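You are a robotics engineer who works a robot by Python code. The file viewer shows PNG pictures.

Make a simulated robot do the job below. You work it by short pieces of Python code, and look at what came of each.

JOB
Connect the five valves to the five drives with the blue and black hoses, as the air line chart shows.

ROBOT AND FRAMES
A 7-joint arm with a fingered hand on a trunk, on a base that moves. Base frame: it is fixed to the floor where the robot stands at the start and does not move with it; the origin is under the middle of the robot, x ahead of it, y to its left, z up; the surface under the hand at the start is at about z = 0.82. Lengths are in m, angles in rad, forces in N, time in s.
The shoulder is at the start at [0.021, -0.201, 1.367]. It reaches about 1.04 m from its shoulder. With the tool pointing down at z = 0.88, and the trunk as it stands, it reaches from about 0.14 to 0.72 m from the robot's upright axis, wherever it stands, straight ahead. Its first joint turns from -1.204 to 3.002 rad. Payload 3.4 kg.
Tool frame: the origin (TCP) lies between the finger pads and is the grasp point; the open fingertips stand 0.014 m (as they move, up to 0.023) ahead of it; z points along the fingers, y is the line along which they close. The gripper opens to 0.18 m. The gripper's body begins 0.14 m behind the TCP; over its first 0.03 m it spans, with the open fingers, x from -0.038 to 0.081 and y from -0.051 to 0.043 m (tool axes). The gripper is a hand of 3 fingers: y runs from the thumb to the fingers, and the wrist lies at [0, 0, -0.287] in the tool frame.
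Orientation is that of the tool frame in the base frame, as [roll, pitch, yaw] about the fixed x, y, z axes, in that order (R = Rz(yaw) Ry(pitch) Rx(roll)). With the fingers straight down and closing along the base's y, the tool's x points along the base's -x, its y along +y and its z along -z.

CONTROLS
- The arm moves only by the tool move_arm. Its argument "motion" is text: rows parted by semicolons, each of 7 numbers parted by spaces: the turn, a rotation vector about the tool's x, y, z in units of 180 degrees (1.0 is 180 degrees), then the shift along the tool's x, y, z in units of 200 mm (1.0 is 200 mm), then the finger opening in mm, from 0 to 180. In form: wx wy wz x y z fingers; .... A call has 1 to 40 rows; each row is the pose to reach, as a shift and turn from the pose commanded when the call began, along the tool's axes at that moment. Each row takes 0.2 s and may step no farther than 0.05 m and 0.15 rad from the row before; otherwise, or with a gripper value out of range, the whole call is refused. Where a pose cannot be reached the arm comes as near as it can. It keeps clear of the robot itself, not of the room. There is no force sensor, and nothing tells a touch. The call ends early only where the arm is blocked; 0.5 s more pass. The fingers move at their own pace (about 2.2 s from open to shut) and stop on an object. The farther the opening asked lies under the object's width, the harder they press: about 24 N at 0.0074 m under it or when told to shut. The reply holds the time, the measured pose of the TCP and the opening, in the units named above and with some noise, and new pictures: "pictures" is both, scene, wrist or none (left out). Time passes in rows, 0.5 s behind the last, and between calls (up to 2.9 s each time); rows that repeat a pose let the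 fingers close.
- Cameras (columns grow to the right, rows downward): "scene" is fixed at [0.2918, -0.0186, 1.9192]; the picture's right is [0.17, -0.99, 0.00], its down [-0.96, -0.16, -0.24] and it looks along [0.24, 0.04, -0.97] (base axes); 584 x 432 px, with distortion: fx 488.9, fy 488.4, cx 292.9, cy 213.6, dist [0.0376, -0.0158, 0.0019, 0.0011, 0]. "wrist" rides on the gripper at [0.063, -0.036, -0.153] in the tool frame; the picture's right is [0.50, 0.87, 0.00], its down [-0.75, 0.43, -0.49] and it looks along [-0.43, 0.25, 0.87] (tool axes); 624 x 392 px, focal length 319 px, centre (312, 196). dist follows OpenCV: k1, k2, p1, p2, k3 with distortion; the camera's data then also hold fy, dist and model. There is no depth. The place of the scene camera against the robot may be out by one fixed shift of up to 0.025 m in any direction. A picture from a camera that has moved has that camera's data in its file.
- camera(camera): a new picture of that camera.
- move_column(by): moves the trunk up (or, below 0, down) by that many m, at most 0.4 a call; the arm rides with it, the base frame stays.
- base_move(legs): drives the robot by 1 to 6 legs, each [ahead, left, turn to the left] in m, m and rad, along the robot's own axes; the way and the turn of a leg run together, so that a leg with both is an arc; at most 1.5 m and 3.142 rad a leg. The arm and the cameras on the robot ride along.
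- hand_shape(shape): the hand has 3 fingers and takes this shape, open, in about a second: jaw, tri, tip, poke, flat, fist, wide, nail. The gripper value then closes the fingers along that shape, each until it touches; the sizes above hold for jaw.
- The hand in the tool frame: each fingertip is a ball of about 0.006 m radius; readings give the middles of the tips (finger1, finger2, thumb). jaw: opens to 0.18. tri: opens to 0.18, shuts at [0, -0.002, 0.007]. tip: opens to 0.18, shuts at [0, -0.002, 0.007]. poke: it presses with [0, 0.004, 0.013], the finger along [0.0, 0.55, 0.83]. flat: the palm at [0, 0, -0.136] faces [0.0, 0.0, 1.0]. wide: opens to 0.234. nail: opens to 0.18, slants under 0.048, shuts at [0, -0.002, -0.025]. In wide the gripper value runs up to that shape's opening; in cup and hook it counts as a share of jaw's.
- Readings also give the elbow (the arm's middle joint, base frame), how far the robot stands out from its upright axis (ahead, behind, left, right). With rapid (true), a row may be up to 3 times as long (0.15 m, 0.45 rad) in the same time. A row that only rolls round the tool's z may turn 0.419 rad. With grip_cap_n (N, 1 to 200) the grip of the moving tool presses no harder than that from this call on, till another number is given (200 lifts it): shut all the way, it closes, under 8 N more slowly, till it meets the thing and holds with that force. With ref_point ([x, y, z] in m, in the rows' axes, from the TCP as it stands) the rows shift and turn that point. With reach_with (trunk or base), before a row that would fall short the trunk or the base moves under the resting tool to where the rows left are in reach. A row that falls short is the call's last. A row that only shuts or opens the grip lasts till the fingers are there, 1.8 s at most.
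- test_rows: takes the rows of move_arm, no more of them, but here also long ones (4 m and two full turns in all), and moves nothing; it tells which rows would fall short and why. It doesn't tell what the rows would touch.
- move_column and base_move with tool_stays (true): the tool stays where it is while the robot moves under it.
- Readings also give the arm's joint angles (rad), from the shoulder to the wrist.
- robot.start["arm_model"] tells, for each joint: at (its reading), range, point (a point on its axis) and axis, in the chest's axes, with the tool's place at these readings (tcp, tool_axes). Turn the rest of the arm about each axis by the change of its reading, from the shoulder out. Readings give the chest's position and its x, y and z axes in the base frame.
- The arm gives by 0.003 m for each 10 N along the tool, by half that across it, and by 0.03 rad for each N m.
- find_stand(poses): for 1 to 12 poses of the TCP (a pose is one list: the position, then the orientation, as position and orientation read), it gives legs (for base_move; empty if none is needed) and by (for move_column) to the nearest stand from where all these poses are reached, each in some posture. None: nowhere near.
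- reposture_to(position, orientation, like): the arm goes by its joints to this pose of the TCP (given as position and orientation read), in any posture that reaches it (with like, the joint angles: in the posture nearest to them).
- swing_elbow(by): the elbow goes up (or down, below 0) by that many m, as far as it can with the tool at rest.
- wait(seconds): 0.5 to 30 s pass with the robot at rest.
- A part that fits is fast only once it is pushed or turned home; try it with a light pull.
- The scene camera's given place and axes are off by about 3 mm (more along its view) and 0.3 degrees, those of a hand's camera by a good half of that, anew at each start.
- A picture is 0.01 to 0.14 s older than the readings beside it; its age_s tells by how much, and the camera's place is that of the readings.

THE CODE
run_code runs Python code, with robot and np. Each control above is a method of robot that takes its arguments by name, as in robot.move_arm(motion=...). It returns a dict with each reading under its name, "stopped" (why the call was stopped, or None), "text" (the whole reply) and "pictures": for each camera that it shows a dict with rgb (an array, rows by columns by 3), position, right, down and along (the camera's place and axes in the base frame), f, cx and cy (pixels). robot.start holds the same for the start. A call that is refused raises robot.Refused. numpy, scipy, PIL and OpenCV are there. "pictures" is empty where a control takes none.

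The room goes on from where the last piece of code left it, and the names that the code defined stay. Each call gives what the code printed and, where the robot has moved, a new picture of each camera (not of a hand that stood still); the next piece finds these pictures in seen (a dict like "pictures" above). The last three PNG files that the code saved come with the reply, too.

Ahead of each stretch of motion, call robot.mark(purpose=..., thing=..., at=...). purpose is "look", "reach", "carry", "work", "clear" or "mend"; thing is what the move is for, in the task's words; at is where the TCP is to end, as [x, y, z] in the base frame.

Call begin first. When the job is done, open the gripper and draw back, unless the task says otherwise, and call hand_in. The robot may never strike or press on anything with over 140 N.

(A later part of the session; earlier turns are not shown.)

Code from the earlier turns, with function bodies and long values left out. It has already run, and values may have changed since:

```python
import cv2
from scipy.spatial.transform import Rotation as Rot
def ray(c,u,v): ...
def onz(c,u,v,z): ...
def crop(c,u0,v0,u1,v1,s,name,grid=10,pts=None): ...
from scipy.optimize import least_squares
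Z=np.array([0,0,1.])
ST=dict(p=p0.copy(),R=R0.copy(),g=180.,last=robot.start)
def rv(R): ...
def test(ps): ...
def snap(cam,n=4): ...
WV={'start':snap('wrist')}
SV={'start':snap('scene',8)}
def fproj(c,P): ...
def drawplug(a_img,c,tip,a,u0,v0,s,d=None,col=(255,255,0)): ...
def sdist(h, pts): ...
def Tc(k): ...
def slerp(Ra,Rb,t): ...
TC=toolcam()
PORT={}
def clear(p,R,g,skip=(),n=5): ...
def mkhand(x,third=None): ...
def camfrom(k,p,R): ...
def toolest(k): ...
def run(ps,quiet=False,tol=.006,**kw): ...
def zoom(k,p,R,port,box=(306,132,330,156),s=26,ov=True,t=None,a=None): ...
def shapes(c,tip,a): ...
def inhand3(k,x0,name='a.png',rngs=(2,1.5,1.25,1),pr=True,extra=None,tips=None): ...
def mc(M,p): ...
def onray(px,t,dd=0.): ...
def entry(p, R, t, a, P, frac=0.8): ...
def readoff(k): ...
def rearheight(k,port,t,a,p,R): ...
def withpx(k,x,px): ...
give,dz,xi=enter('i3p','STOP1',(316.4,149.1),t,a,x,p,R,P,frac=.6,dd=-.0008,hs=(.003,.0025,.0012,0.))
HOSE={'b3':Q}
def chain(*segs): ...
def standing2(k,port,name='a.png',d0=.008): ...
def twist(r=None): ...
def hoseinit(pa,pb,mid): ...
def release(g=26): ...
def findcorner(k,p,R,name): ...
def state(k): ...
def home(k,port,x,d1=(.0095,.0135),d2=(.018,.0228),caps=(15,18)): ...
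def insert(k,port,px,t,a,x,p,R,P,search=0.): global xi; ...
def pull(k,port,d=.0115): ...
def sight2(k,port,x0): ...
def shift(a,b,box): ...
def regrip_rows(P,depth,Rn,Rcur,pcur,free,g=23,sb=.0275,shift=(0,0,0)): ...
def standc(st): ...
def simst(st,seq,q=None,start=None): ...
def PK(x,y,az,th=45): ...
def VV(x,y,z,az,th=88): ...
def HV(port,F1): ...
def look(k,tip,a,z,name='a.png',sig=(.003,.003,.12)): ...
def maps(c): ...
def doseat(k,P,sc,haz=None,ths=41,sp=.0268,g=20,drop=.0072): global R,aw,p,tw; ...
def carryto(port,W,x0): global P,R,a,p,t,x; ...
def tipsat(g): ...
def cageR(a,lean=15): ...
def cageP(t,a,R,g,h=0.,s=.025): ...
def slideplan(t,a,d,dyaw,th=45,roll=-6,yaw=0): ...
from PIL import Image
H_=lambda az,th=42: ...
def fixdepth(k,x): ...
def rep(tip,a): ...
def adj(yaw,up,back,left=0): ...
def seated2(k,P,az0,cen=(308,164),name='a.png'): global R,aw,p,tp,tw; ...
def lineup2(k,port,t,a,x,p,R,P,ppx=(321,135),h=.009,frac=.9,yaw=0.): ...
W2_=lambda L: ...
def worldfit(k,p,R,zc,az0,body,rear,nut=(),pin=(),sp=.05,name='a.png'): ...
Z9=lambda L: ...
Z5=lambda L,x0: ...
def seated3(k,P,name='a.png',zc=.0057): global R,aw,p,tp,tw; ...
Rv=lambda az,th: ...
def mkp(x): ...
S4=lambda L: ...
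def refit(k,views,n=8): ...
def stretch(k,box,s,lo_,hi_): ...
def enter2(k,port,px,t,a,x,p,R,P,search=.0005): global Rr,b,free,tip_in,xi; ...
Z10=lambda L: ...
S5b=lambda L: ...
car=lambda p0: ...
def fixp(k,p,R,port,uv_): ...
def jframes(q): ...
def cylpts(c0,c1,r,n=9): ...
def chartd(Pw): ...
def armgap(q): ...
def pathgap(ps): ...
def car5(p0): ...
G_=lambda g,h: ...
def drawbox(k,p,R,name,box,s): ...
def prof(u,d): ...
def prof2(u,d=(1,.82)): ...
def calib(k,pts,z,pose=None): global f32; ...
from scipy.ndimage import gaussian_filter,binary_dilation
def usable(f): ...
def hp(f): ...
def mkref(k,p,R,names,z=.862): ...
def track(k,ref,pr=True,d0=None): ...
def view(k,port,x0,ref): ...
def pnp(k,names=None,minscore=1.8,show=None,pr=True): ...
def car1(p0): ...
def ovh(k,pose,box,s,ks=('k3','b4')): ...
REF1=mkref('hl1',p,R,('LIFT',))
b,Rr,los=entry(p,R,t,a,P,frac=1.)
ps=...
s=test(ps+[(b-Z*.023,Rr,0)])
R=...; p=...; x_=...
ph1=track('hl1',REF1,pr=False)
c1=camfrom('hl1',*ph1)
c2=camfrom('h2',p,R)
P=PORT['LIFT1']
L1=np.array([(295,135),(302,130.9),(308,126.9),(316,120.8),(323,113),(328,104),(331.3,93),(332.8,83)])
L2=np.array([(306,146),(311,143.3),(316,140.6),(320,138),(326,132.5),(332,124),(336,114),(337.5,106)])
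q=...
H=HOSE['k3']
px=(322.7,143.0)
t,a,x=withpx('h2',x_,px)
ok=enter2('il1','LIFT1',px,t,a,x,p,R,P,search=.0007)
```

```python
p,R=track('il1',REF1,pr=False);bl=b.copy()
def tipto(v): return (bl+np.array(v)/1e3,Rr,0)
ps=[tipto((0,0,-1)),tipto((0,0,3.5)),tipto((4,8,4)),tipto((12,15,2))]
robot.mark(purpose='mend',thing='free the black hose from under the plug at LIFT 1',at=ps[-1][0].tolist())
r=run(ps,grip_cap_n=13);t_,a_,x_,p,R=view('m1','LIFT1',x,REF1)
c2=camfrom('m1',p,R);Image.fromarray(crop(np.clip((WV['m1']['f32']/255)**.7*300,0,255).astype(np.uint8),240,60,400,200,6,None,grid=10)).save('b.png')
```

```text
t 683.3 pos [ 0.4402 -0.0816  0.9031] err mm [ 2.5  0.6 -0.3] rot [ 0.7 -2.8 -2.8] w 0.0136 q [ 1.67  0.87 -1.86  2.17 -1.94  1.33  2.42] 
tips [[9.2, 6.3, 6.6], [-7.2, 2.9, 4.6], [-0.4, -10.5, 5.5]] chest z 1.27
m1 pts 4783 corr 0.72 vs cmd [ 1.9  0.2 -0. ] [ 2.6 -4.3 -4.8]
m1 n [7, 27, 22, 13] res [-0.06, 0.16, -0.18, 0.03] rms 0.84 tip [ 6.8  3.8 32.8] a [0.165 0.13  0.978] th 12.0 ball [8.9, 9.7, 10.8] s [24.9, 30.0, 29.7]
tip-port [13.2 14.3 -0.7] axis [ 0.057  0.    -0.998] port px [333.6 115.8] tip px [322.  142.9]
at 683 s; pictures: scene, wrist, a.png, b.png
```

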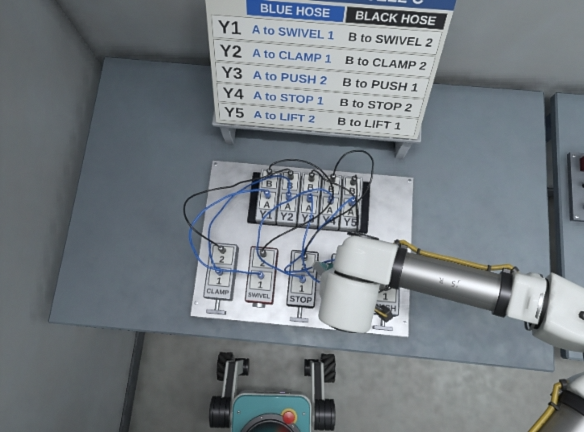

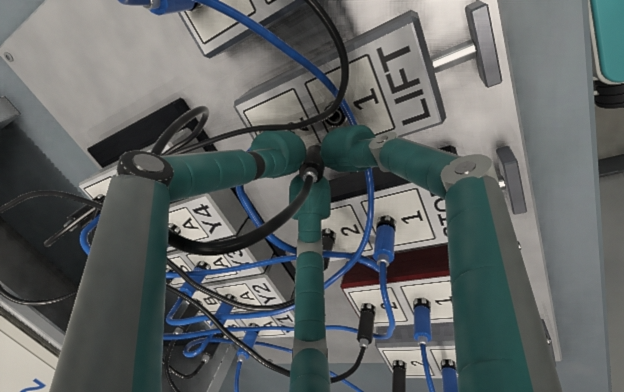

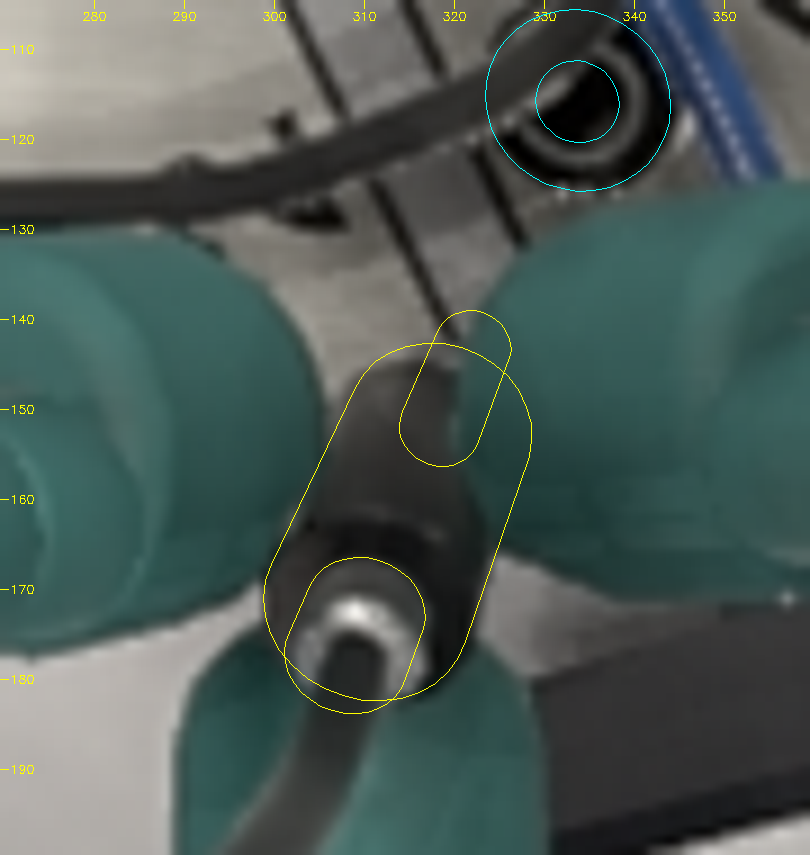

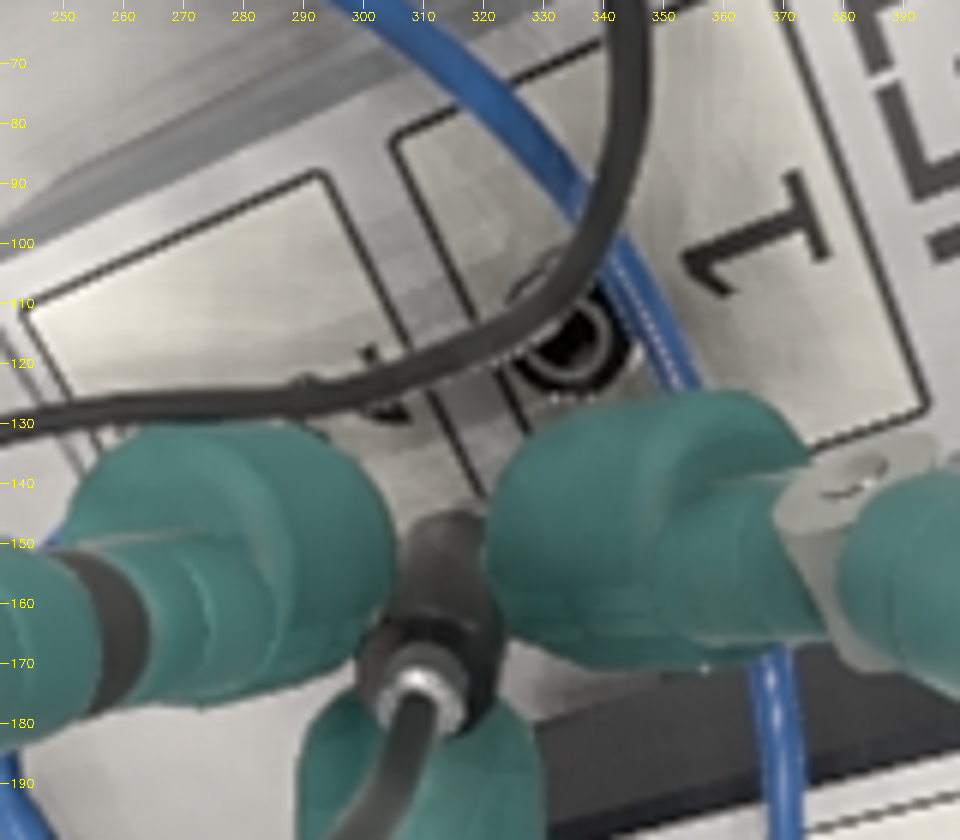

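```python
f32=WV['m1']['f32'].astype(float)
def hosepts(c_,pts,tag):
    for u,d in pts:
        q,w=prof2(u,d);o,r_=ray(c_,*q);r_=r_/(r_@c_['along']);n_=np.array([-d[1],d[0]])/np.hypot(*d);cor=np.hypot(1,((q-[312,196])@n_)/319);print(tag,q.round(1),round(w,2),np.round((o+r_*319*.00364*cor/w-P)*1e3).tolist(),[np.round((onz(c_,*q,P[2]+z/1e3)-P)[:2]*1e3).tolist() for z in(8,16,24)])
hosepts(c2,(((212,136),(1,-.2)),((228,132),(1,-.14)),((245,129.5),(1,-.08)),((313,119.5),(1,-.4)),((321,115.5),(1,-.5)),((343,89),(.25,-1)),((344.5,76),(0,-1))),'k3')
hosepts(c2,(((326,82),(1,1)),((332,88),(1,1.1)),((368,176),(.1,1))),'b4')
print(np.round((p+WV['m1']['tips']@R.T-P)*1e3,1))
SV['m1']=snap('scene',8)
Image.fromarray(np.hstack([crop(SV[k]['rgb'],325,140,395,250,8,None,grid=10) for k in('k1f','m1')])).save('a.png')
Image.fromarray(crop(np.clip((WV['m1']['f32']/255)**.7*300,0,255).astype(np.uint8),0,60,330,330,4,None,grid=20)).save('b.png')
```

```text
k3 [212.7 139.4] 5.62 [84.0, -9.0, 1.0] [[78.0, -11.0], [72.0, -13.0], [65.0, -15.0]]
k3 [228.4 134.5] 5.41 [79.0, -6.0, -10.0] [[65.0, -11.0], [60.0, -13.0], [54.0, -15.0]]
k3 [245.1 130.2] 5.42 [67.0, -4.0, -14.0] [[53.0, -10.0], [48.0, -12.0], [42.0, -14.0]]
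k3 [313.  119.5] 5.86 [18.0, 3.0, -15.0] [[9.0, -4.0], [6.0, -6.0], [3.0, -8.0]]
k3 [321.3 116. ] 5.64 [16.0, 5.0, -24.0] [[4.0, -4.0], [1.0, -7.0], [-2.0, -9.0]]
k3 [342.2  88.8] 6.82 [-11.0, -13.0, 3.0] [[-12.0, -15.0], [-14.0, -16.0], [-16.0, -18.0]]
k3 [344.5  76. ] 7.45 [-16.0, -21.0, 12.0] [[-15.0, -20.0], [-17.0, -22.0], [-19.0, -23.0]]
b4 [326.4  81.6] 7.35 [-6.0, -21.0, 9.0] [[-5.0, -21.0], [-8.0, -22.0], [-10.0, -24.0]]
b4 [331.9  88.1] 6.82 [-4.0, -15.0, -2.0] [[-7.0, -17.0], [-9.0, -18.0], [-12.0, -20.0]]
b4 [366.9 176.1] 1.57 [128.0, 303.0, -476.0] [[-9.0, 39.0], [-11.0, 34.0], [-13.0, 30.0]]
[[ 2.9 14.8 23.6]
 [16.9 22.2 29.5]
 [19.9  7.5 29.4]]
at 683 s; pictures: a.png, b.png
```

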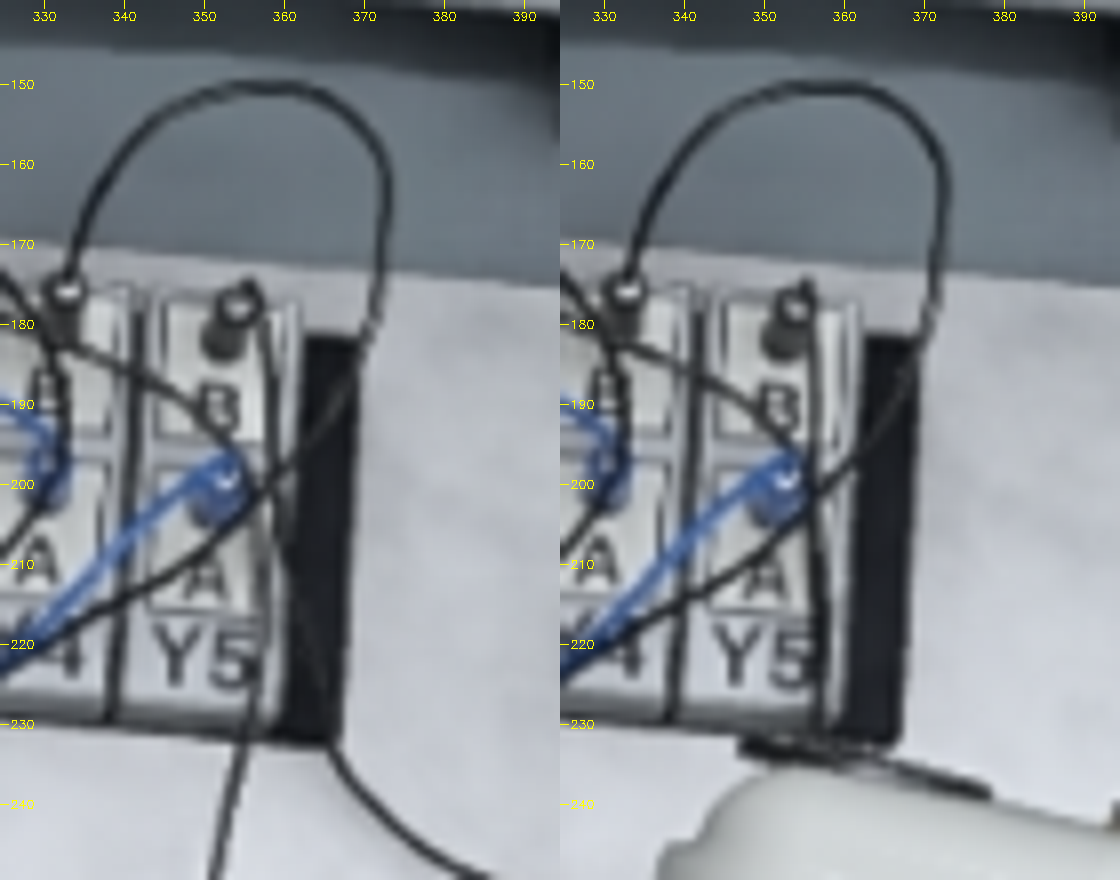

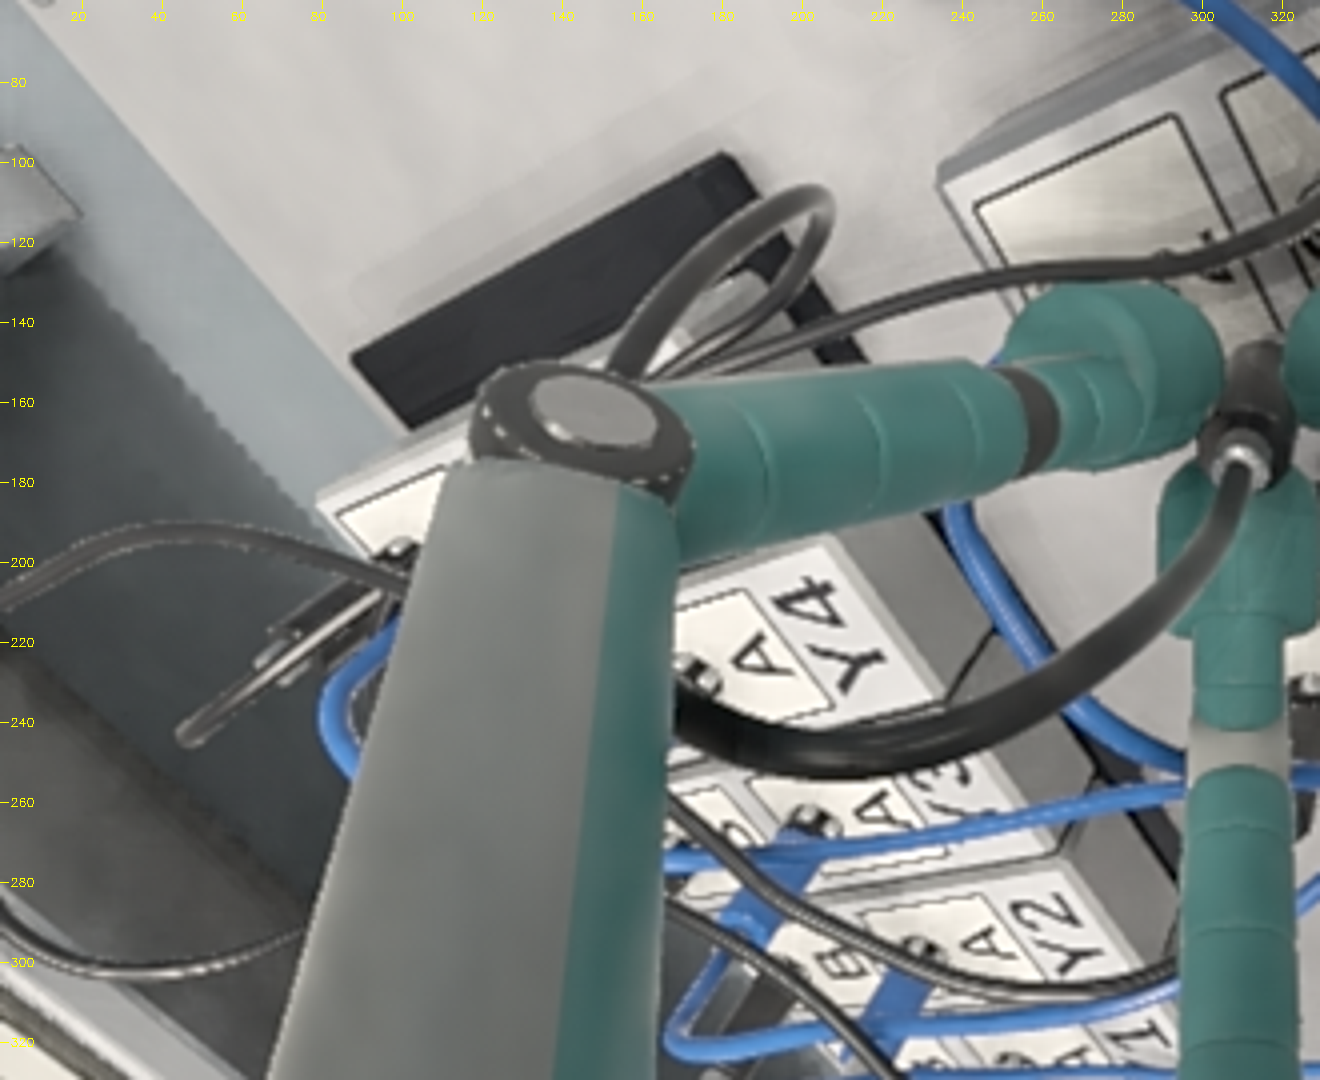

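```python
t,a,x=withpx('m1',x,(322.3,144.0));bl,Rr,los=entry(p,R,t,a,P,frac=.7);print('axis',np.round(R@a,3),'tip-port',np.round((p+R@t-P)*1e3,1))
ps=[tipto(v) for v in((14,9,-3),(14,-2,-3),(10,-11,-3),(2,-15,-2),(0,-14,3.5),(-.5,-6,3.5),(-1,-1.5,3.2))]
print(test(ps)[:25],min(clear(q+p-ST['p'],R_,12,('fLIFT1','LIFT'),1)[0] for q,R_,g in ps))
robot.mark(purpose='mend',thing='sweep the black hose off LIFT 1',at=ps[-1][0].tolist())
r=run(ps);t_,a_,x_,p,R=view('h2','LIFT1',x,REF1)
z1=zoom('h2',p,R,'LIFT1',box=(305,126,335,156),s=23,ov=False);z2=zoom('h2',p,R,'LIFT1',box=(305,126,335,156),s=23,ov=True,t=t_,a=a_);Image.fromarray(np.hstack([z1,z2])).save('b.png')
```

```text
m1 n [6, 27, 23, 13] res [0.46, 0.14, -0.13, 0.03] rms 0.93 tip [ 6.5  4.1 32.4] a [0.152 0.141 0.978] th 11.7 ball [8.8, 9.7, 10.9] s [24.5, 29.5, 29.4]
axis [ 0.06   0.017 -0.998] tip-port [13.1 14.8 -0.4]
every row is in reach
fin (9.9, 'plugLIFT2', 'T.0.3')
t 685.1 pos [ 0.4267 -0.0983  0.9079] err mm [ 1.7 -0.2  1. ] rot [ 1.7 -3.3 -4.5] w 0.0135 q [ 1.66  0.92 -1.86  2.18 -1.9   1.34  2.37] 
tips [[9.2, 6.3, 6.6], [-7.2, 2.9, 4.6], [-0.4, -10.5, 5.5]] chest z 1.2757
h2 pts 3318 corr 0.69 vs cmd [ 0.7 -0.5  0.8] [ 23.1 -11.1  -4.8]
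h2 n [9, 30, 31, 13] res [-0.02, -0.05, -0.02, 0.06] rms 0.74 tip [ 6.4  3.3 33.4] a [0.148 0.109 0.983] th 10.5 ball [8.9, 9.6, 10.9] s [25.6, 30.4, 29.9]
tip-port [-1.1 -2.1  3.1] axis [ 0.049  0.003 -0.999] port px [321.5 144.2] tip px [321.  142.9]
at 685 s; pictures: scene, wrist, a.png, b.png
```

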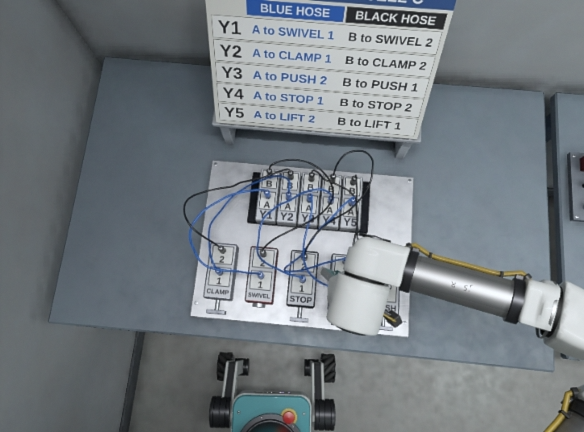

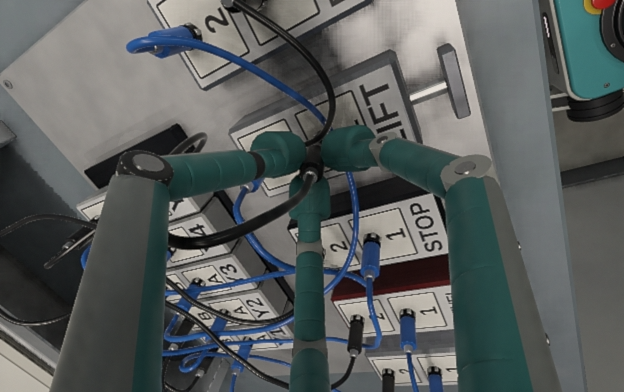

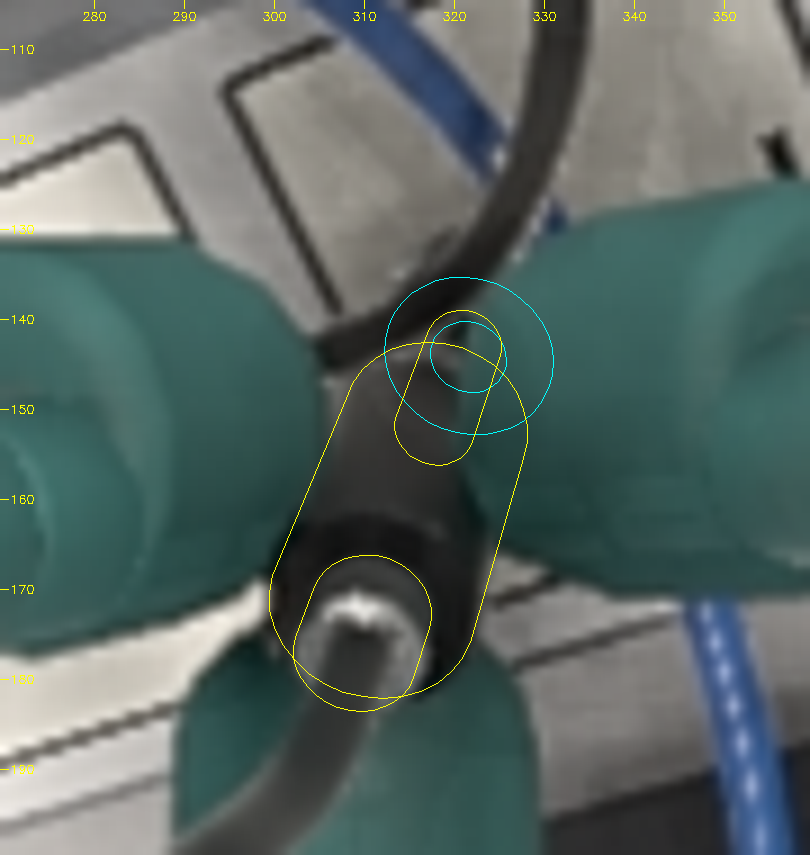

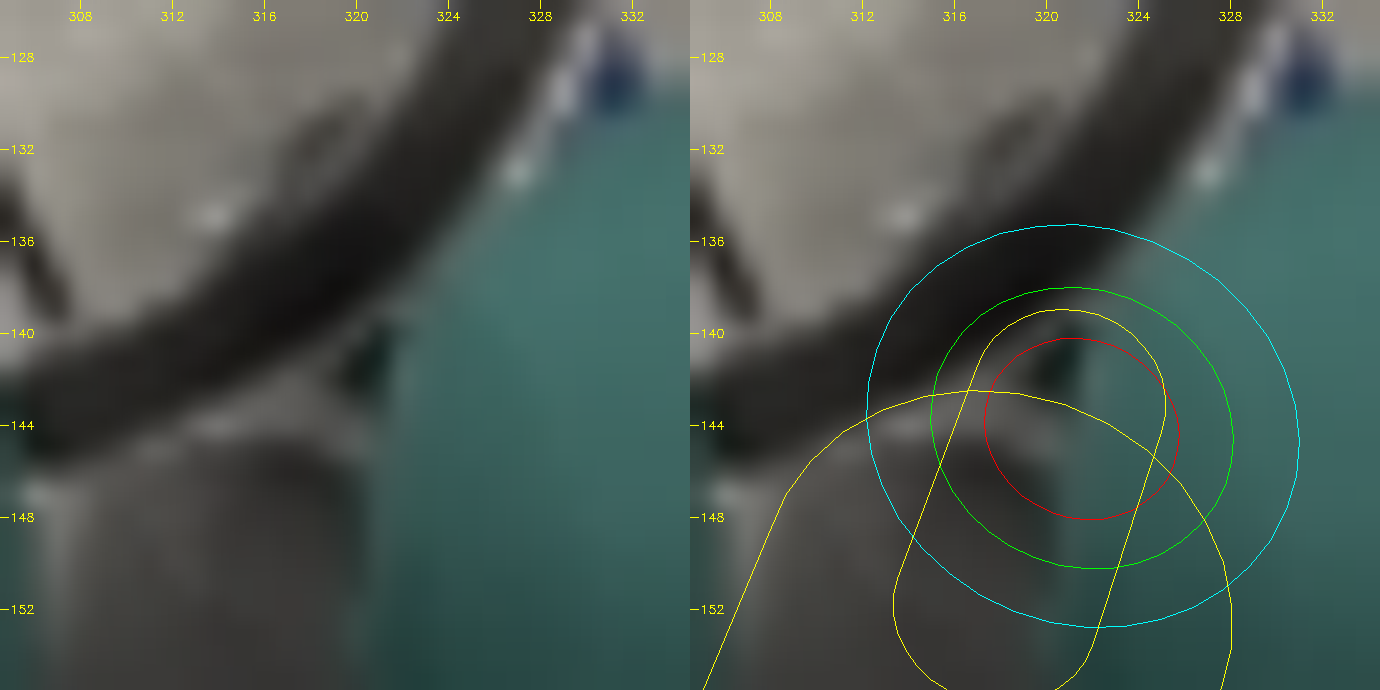

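```python
def track(k,ref,pr=True,wr=.0004,wp=.0003):
    Q,g0=ref;w=WV[k];f=w['f32'].astype(float);G=hp(f);ok=usable(f);p0_=w['cmd'][0]+readoff(k);R0_=toolest(k)[1]
    dark=binary_dilation(gaussian_filter(f.mean(2),1.6)<58,iterations=3);ok&=~dark
    pose=lambda x:(p0_+x[:3],Rot.from_rotvec(x[3:]).as_matrix()@R0_)
    u=fproj(camfrom(k,p0_,R0_),Q);m=(u[:,0]>8)&(u[:,0]<615)&(u[:,1]>8)&(u[:,1]<383);m[m]=ok[u[m,1].round().astype(int),u[m,0].round().astype(int)];Q,g0=Q[m],g0[m]
    def fn(x):
        e=(mc(G,fproj(camfrom(k,*pose(x)),Q))-g0)/.06*.3;e=np.sign(e)*np.sqrt(2*.16*(np.sqrt(1+e*e/.16)-1));return np.r_[e,x[:3]/wp,x[3:]/wr]
    s=min((least_squares(fn,np.r_[dx,dy,0,0,0,0],x_scale=.001) for dx,dy in((0,0),(.001,.001),(-.001,.001),(.001,-.001),(-.001,-.001))),key=lambda s:s.cost)
    p_,R_=pose(s.x)
    if pr: print(k,'pts',len(Q),'corr',np.corrcoef(mc(G,fproj(camfrom(k,p_,R_),Q)),g0)[0,1].round(2),'vs cmd',np.round((p_-w['cmd'][0])*1e3,1),np.round(rv(R_@w['cmd'][1].T)*1e3,1))
    return p_,R_
# reference without the points that hoses cover
Q,g0=REF1;f=WV['hl1']['f32'].astype(float);dark=binary_dilation(gaussian_filter(f.mean(2),1.6)<58,iterations=4);u=fproj(c1,Q);m=~dark[u[:,1].round().astype(int),u[:,0].round().astype(int)];REF1b=(Q[m],g0[m]);print(m.sum(),len(m))
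for k in('m1','il1','h2'):
    p,R=track(k,REF1b);print('  port px',fproj(camfrom(k,p,R),P)[0].round(1))
CURREF=REF1b;c2=camfrom('h2',p,R)
Q,g0=REF1b;im=crop(np.clip((WV['h2']['f32']/255)**.8*300,0,255).astype(np.uint8),230,50,420,160,7,None,grid=10)
for q in fproj(c2,Q[g0<-.22]): cv2.circle(im,tuple(np.round((q-[230,50]+.5)*7).astype(int).tolist()),1,(255,0,0),-1)
Image.fromarray(im).save('a.png');f32=WV['h2']['f32'].astype(float)
hosepts(c2,(((311,141.5),(1,-.35)),((326,127),(.55,-1)),((330,117),(.25,-1)),((332,106),(.05,-1)),((331,92),(-.15,-1))),'k3')
hosepts(c2,(((308,105),(1,.85)),((316,112.5),(1,1))),'b4')
```

```text
2724 5164
m1 pts 1783 corr 0.96 vs cmd [ 2.   0.2 -0. ] [ 1.6 -2.3 -3.3]
  port px [333.6 115.8]
il1 pts 1447 corr 0.92 vs cmd [1.3 1.  3.2] [ 3.6 -5.  -2.6]
  port px [321.2 145.8]
h2 pts 1465 corr 0.89 vs cmd [1.  0.3 0.9] [ 2.1 -3.1 -3.5]
  port px [321.5 144. ]
k3 [311.  141.6] 4.78 [21.0, 11.0, -41.0] [[3.0, -6.0], [-0.0, -9.0], [-3.0, -12.0]]
k3 [326.3 127.2] 4.89 [6.0, 4.0, -42.0] [[-9.0, -12.0], [-12.0, -14.0], [-14.0, -17.0]]
k3 [330.2 117. ] 5.91 [-9.0, -13.0, -7.0] [[-14.0, -17.0], [-16.0, -19.0], [-18.0, -21.0]]
k3 [331.9 106. ] 6.56 [-17.0, -23.0, 8.0] [[-17.0, -23.0], [-19.0, -25.0], [-21.0, -27.0]]
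k3 [330.   92.1] 6.76 [-18.0, -30.0, 8.0] [[-18.0, -30.0], [-20.0, -32.0], [-22.0, -33.0]]
b4 [308.3 104.7] 6.03 [1.0, -24.0, -9.0] [[-4.0, -27.0], [-7.0, -29.0], [-10.0, -31.0]]
b4 [316.2 112.3] 6.17 [-4.0, -19.0, -2.0] [[-7.0, -22.0], [-10.0, -24.0], [-12.0, -26.0]]
at 685 s; pictures: a.png
```

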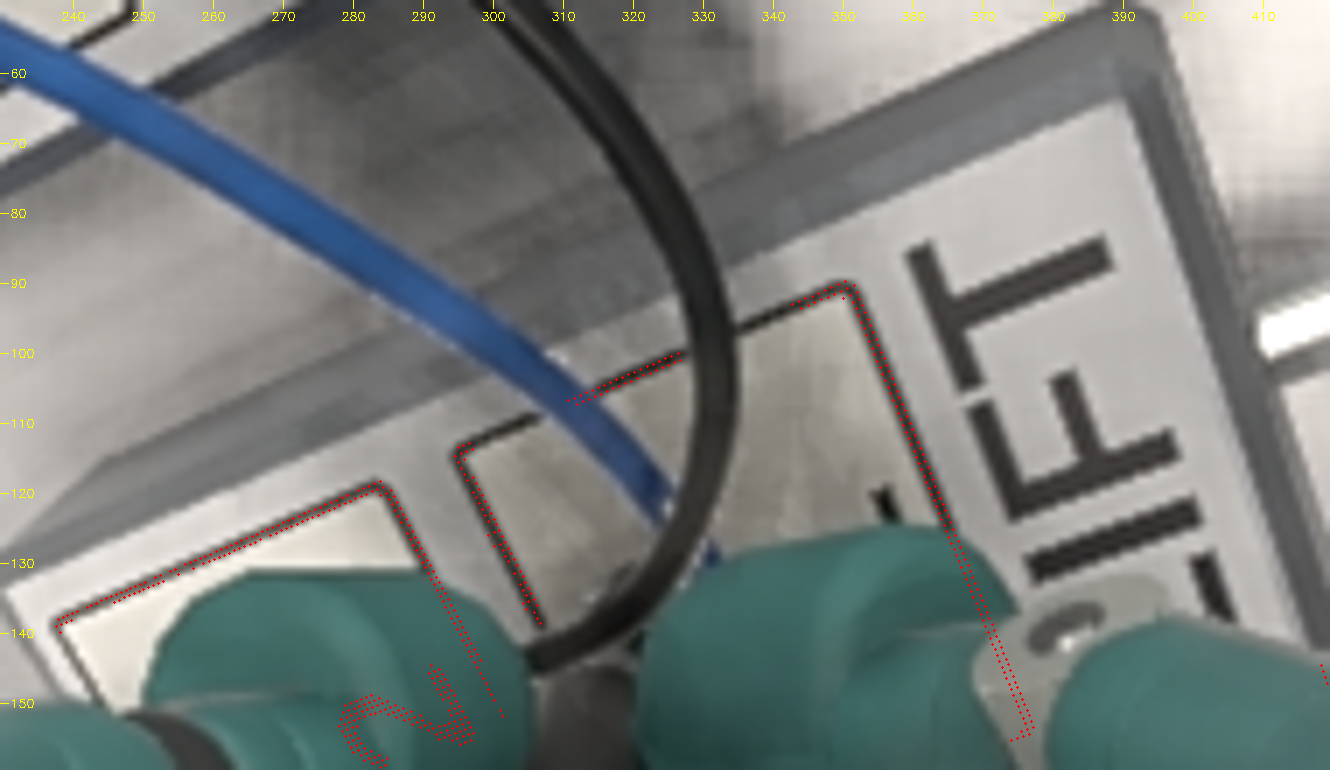

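```python
WV['h2']=snap('wrist',20);p,R=track('h2',REF1b)
ims=[]
for px_ in (None,(321.5,145),(322.5,146.5),(320,146.5)):
    im=crop(np.clip((WV['h2']['f32']/255)**.5*380-40,0,255).astype(np.uint8),295,134,329,190,12,None,grid=5)
    if px_: t_,a_,x_=withpx('h2',x,px_);drawplug(im,TC,t_,a_,295,134,12)
    ims.append(im)
Image.fromarray(np.hstack(ims)).save('a.png')
```

```text
h2 pts 1452 corr 0.89 vs cmd [1.  0.3 0.9] [ 2.1 -3.1 -3.5]
h2 n [8, 28, 31, 14] res [0.38, 0.04, -0.05, 0.04] rms 2.69 tip [ 6.5  3.6 33. ] a [0.149 0.117 0.982] th 10.8 ball [8.8, 9.7, 11.0] s [25.2, 30.0, 29.7]
h2 n [6, 30, 31, 13] res [0.51, 0.07, -0.09, 0.04] rms 5.1 tip [ 6.9  4.  33.1] a [0.162 0.128 0.978] th 11.8 ball [8.6, 9.7, 11.1] s [25.3, 30.3, 30.1]
h2 n [9, 28, 31, 12] res [0.38, -0.0, -0.03, 0.01] rms 3.12 tip [ 5.5  3.1 32.8] a [0.117 0.107 0.987] th 8.9 ball [9.0, 9.7, 10.9] s [25.0, 29.3, 29.1]
at 685 s; pictures: a.png
```

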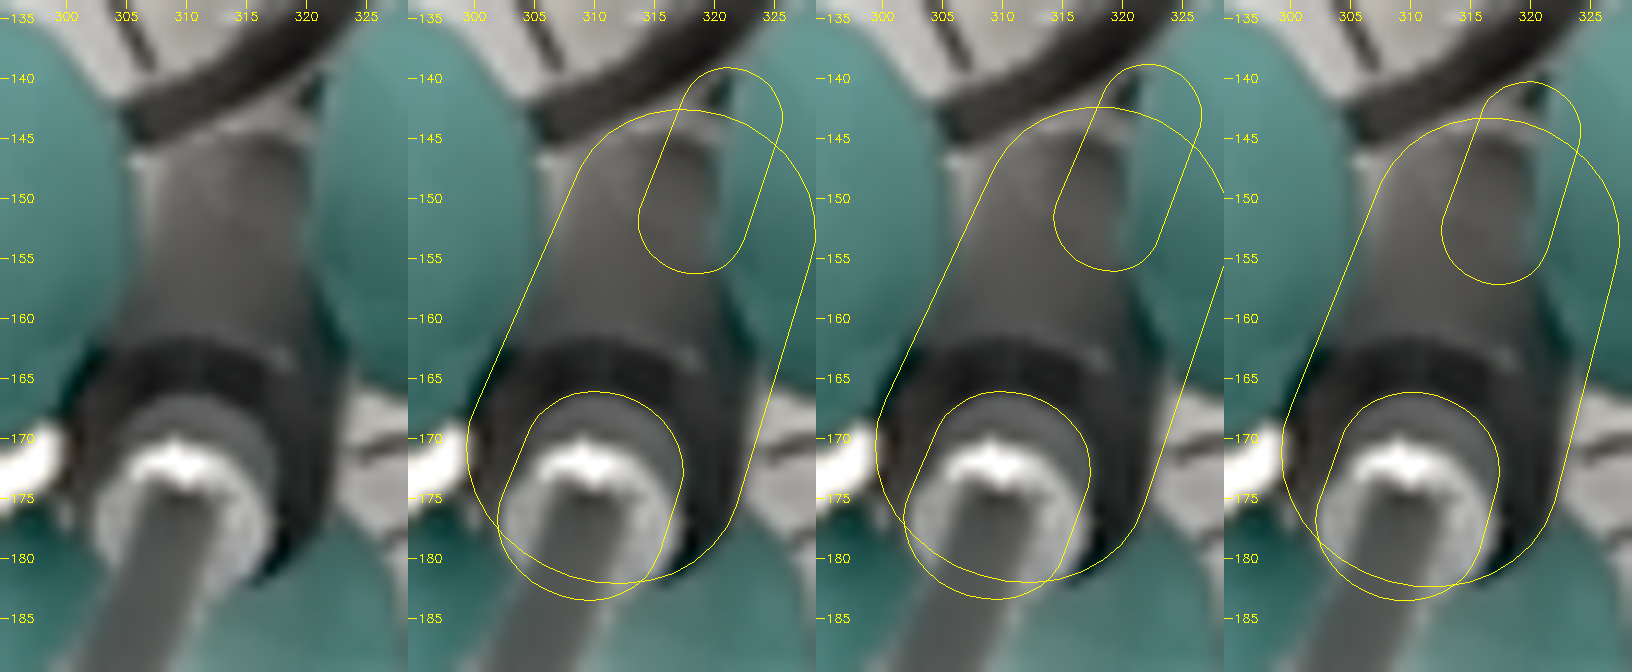

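```python
def manfit(k,x0,body,rear,nut,wb=.002):
    c=Tc(k);tp=WV[k]['tips']
    def f(x):
        tip,a=mkhand(x);H=shapes(c,tip,a);ds=np.array([np.linalg.norm(np.cross(t-tip,a)) for t in tp])
        return np.concatenate([(ds-ds.mean())/wb,[(x[2]-.0065)/.001]]+[sdist(h,np.array(q,float))/.4 for h,q in zip(H[1:],(body,nut,rear)) if len(q)])
    s=least_squares(f,x0,loss='soft_l1',x_scale=[.001,.001,.001,.03,.03]);x=s.x;tip,a=mkhand(x)
    print('rms',np.sqrt(np.mean(s.fun**2)).round(2),'tip',np.round(tip*1e3,1),'a',np.round(a,3),'px',fproj(TC,tip)[0].round(1),'ball',[float(round(np.linalg.norm(np.cross(t-tip,a))*1e3,1)) for t in tp],'s',[float(round((tip-t)@a*1e3,1)) for t in tp]);return tip,a,x
t,a,x=manfit('h2',x,[(306.6,152),(307.4,149),(309.2,146.7),(312,145.0),(315,144.4),(318,144.9),(320,146.0),(323.4,167),(322.9,172),(322,176)],[(305,162.6),(310,161.4),(315,162.2),(319,164.5),(321.2,177),(317,181.6)],[(303.5,171),(306,167.6),(310,166.4),(314,167.6),(317.3,172),(317.3,177),(302.3,177)])
print('tip-port',np.round((p+R@t-P)*1e3,1),'axis',np.round(R@a,3))
im=crop(np.clip((WV['h2']['f32']/255)**.5*380-40,0,255).astype(np.uint8),295,134,329,190,14,None,grid=5);im2=im.copy();drawplug(im2,TC,t,a,295,134,14);Image.fromarray(np.hstack([im,im2])).save('a.png')
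```

```text
rms 0.79 tip [ 3.8  3.1 32.9] a [0.072 0.105 0.992] px [318.5 146.4] ball [9.4, 9.4, 10.8] s [25.3, 28.9, 28.9]
tip-port [ 0.9 -0.6  4.3] axis [ 0.104  0.026 -0.994]
at 685 s; pictures: a.png
```

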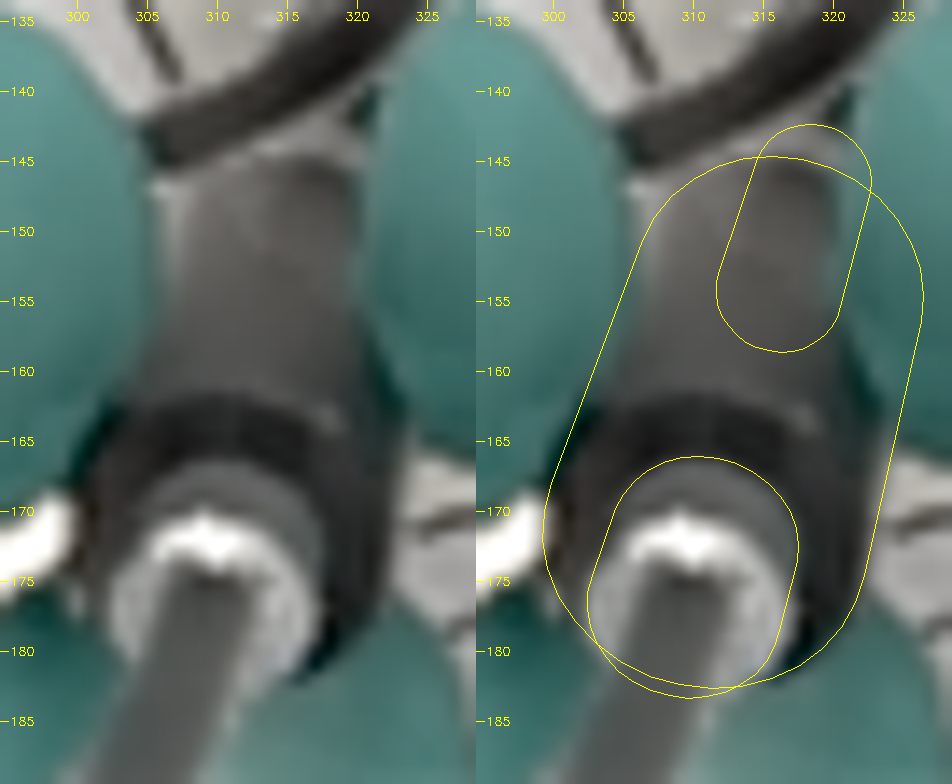

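```python
px=tuple(fproj(TC,t)[0]);xs=x.copy();t_=onray(px,t,-.0012);b,Rr,los=entry(p,R,t_,a,P,frac=.85);q=b-los*.0035
ps=[(q,Rr,0)];s=test(ps+[(b-Z*.023,Rr,0)]);print(s[:25],clear(b-Z*.016,Rr,12,('fLIFT1',),2),np.round((q-ST['p'])*1e3,1))
robot.mark(purpose='work',thing='push the black plug into LIFT 1',at=(b-Z*.016).tolist());r=run(ps)
WV.pop('h2');WV['h2']=snap('wrist',16);p,R=track('h2',REF1b);print('port px',fproj(camfrom('h2',p,R),P)[0].round(1),'tip-port',np.round((p+R@t-P)*1e3,1),'axis',np.round(R@a,3))
z1=zoom('h2',p,R,'LIFT1',box=(298,130,332,188),s=14,ov=False);z2=zoom('h2',p,R,'LIFT1',box=(298,130,332,188),s=14,ov=True,t=t,a=a);Image.fromarray(np.hstack([z1,z2])).save('a.png')
```

```text
every row is in reach
fin [(9.2, 'LIFT', 'F1.0.0'), (25.5, 'plugLIFT2', 'T.0.7')] [ 1.4  0.6 -1.8]
t 685.9 pos [ 0.4268 -0.0969  0.9053] err mm [0.4 0.6 0.2] rot [2.5 1.8 2.6] w 0.0135 q [ 1.66  0.89 -1.86  2.1  -1.8   1.36  2.28] 
tips [[9.2, 6.3, 6.6], [-7.2, 2.9, 4.6], [-0.4, -10.5, 5.5]] chest z 1.2757
h2 pts 1171 corr 0.94 vs cmd [0.6 0.6 0.6] [2.4 0.8 0.5]
port px [317.5 146.4] tip-port [-1.1 -0.5  2.1] axis [ 0.012  0.005 -1.   ]
at 686 s; pictures: scene, wrist, a.png
```

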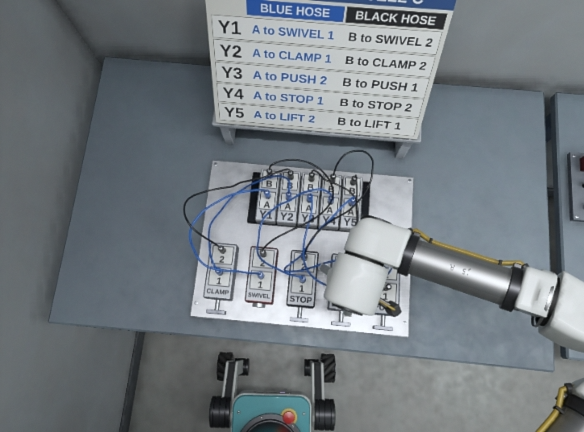

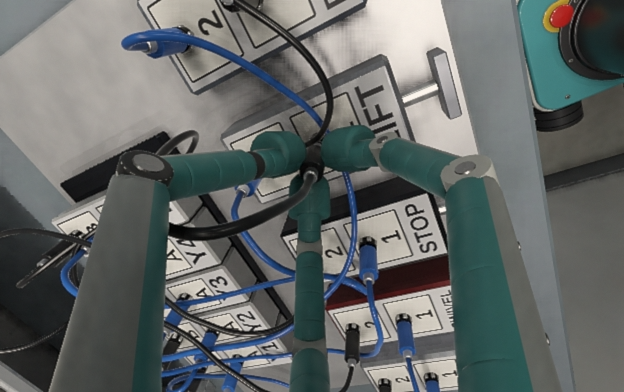

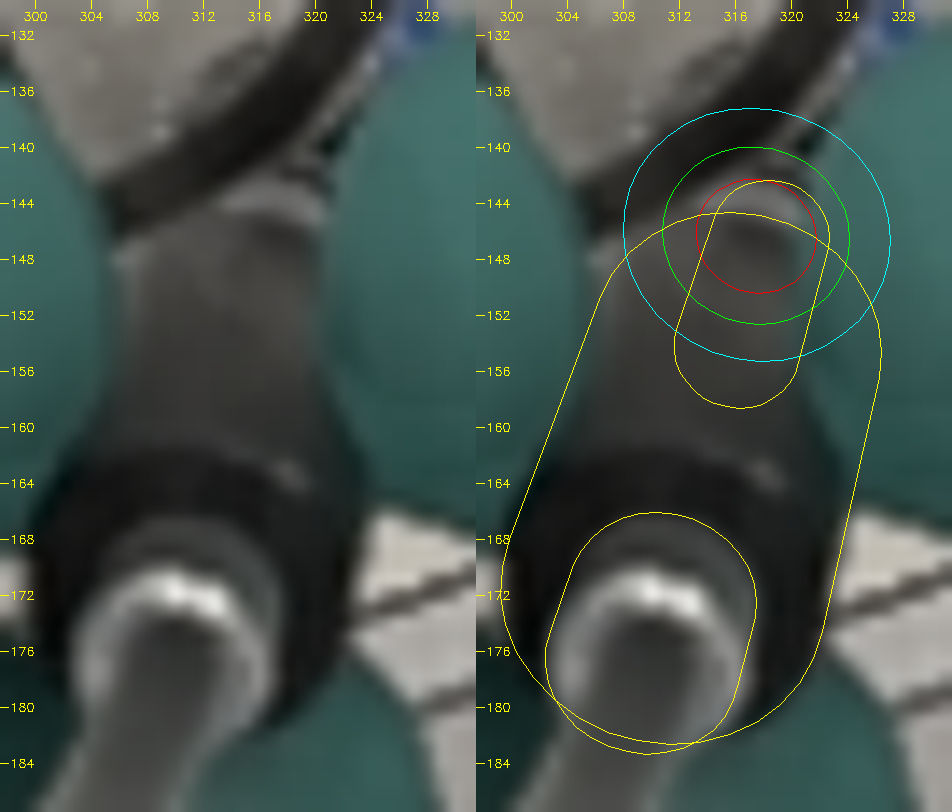

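```python
px=(317.8,146.3);ok=enter2('il1b','LIFT1',px,t,a,x,p,R,P,search=.0003);print(ok)
p3,R3=track('il1b',REF1b)
z1=zoom('il1b',p3,R3,'LIFT1',box=(298,126,332,162),s=20,ov=False);z2=zoom('il1b',p3,R3,'LIFT1',box=(298,126,332,162),s=20,ov=True,t=t,a=a);Image.fromarray(np.hstack([z1,z2])).save('a.png')
```

```text
t 688.1 pos [ 0.4281 -0.0956  0.8975] err mm [0.6 0.9 0.6] rot [3.7 0.3 1.6] w 0.0138 q [ 1.64  0.88 -1.86  2.09 -1.82  1.35  2.29] 
tips [[9.2, 6.3, 6.6], [-7.2, 2.9, 4.6], [0.1, -9.3, 6.0]] chest z 1.2757
il1b n [7, 32, 34, 15] res [-0.09, 0.06, 0.06, 0.12] rms 0.55 tip [ 4.8  3.5 32.8] a [0.102 0.113 0.988] th 8.3 ball [9.1, 9.4, 9.8] s [25.1, 29.1, 28.4]
give mm [ 0.2  0.  -0.1] plug moved in hand [ 1.   0.4 -0.1] [ 0.   0.2 -0. ] tip-port [-0.9  0.3 -6.2] twist [ 7. 10. -4.]
il1b rear disc px [310.9 172.6] depth of pin mm 5.6 miss 0.6
True
il1b pts 1089 corr 0.94 vs cmd [0.9 0.6 0.6] [2.2 1.1 1.2]
at 688 s; pictures: scene, wrist, b.png, a.png
```

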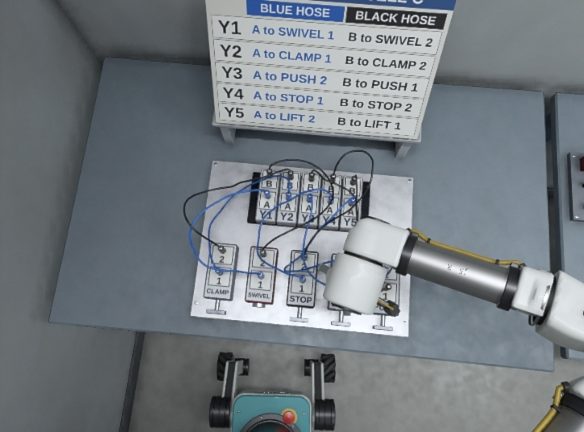

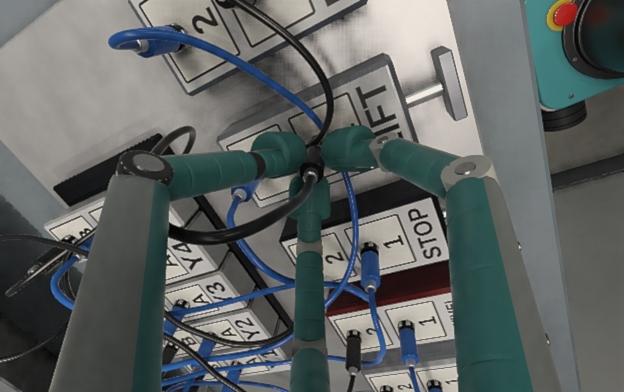

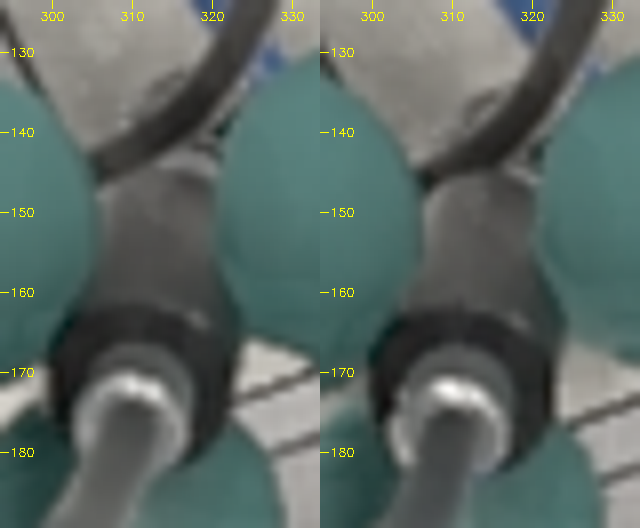

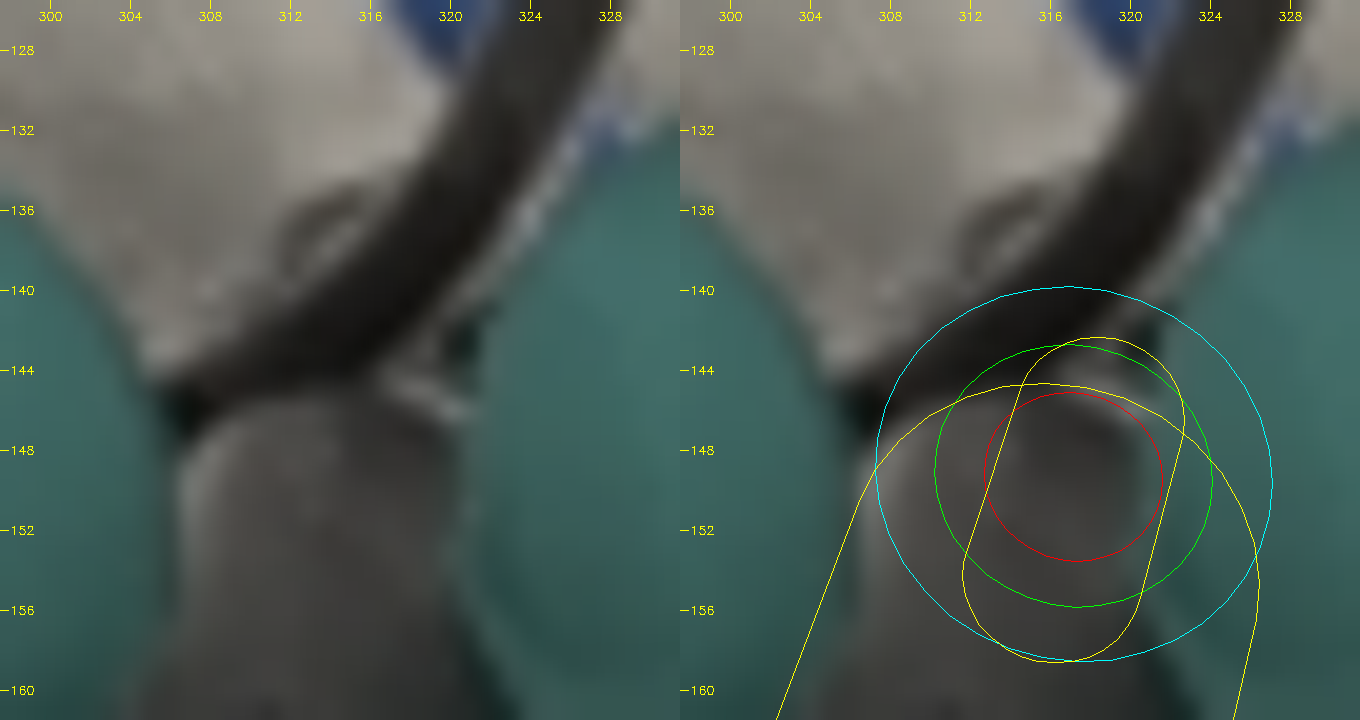

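```python
run([(b-Z*d,Rr,0) for d in(.009,.0128)],tol=.02,grip_cap_n=15,quiet=True);p3,R3,g,tw_=state('j1l1')
t2,a2,x2,im=inhand3('j1l1',xi,name=None,rngs=(1.5,1.25,1));rearheight('j1l1','LIFT1',t2,a2,p3,R3)
WV['j1l1']=snap('wrist',12)
z1=zoom('il1b',p3,R3,'LIFT1',box=(298,126,332,162),s=20,ov=False);z2=zoom('j1l1',p3,R3,'LIFT1',box=(298,126,332,162),s=20,ov=False);Image.fromarray(np.hstack([z1,z2])).save('a.png');print('port px',fproj(camfrom('j1l1',p3,R3),P)[0].round(1))
```

```text
j1l1 give [ 0.5 -0.3  3.2] twist [ 9. 20. -4.]
j1l1 n [6, 31, 36, 16] res [0.01, -0.01, 0.04, 0.07] rms 0.53 tip [ 5.8  3.9 32.3] a [0.128 0.111 0.986] th 9.6 ball [9.3, 9.5, 9.9] s [23.3, 29.0, 28.9]
j1l1 rear disc px [311.7 173.2] depth of pin mm 9.9 miss 0.7
port px [316.9 152.5]
at 689 s; pictures: scene, wrist, a.png
```

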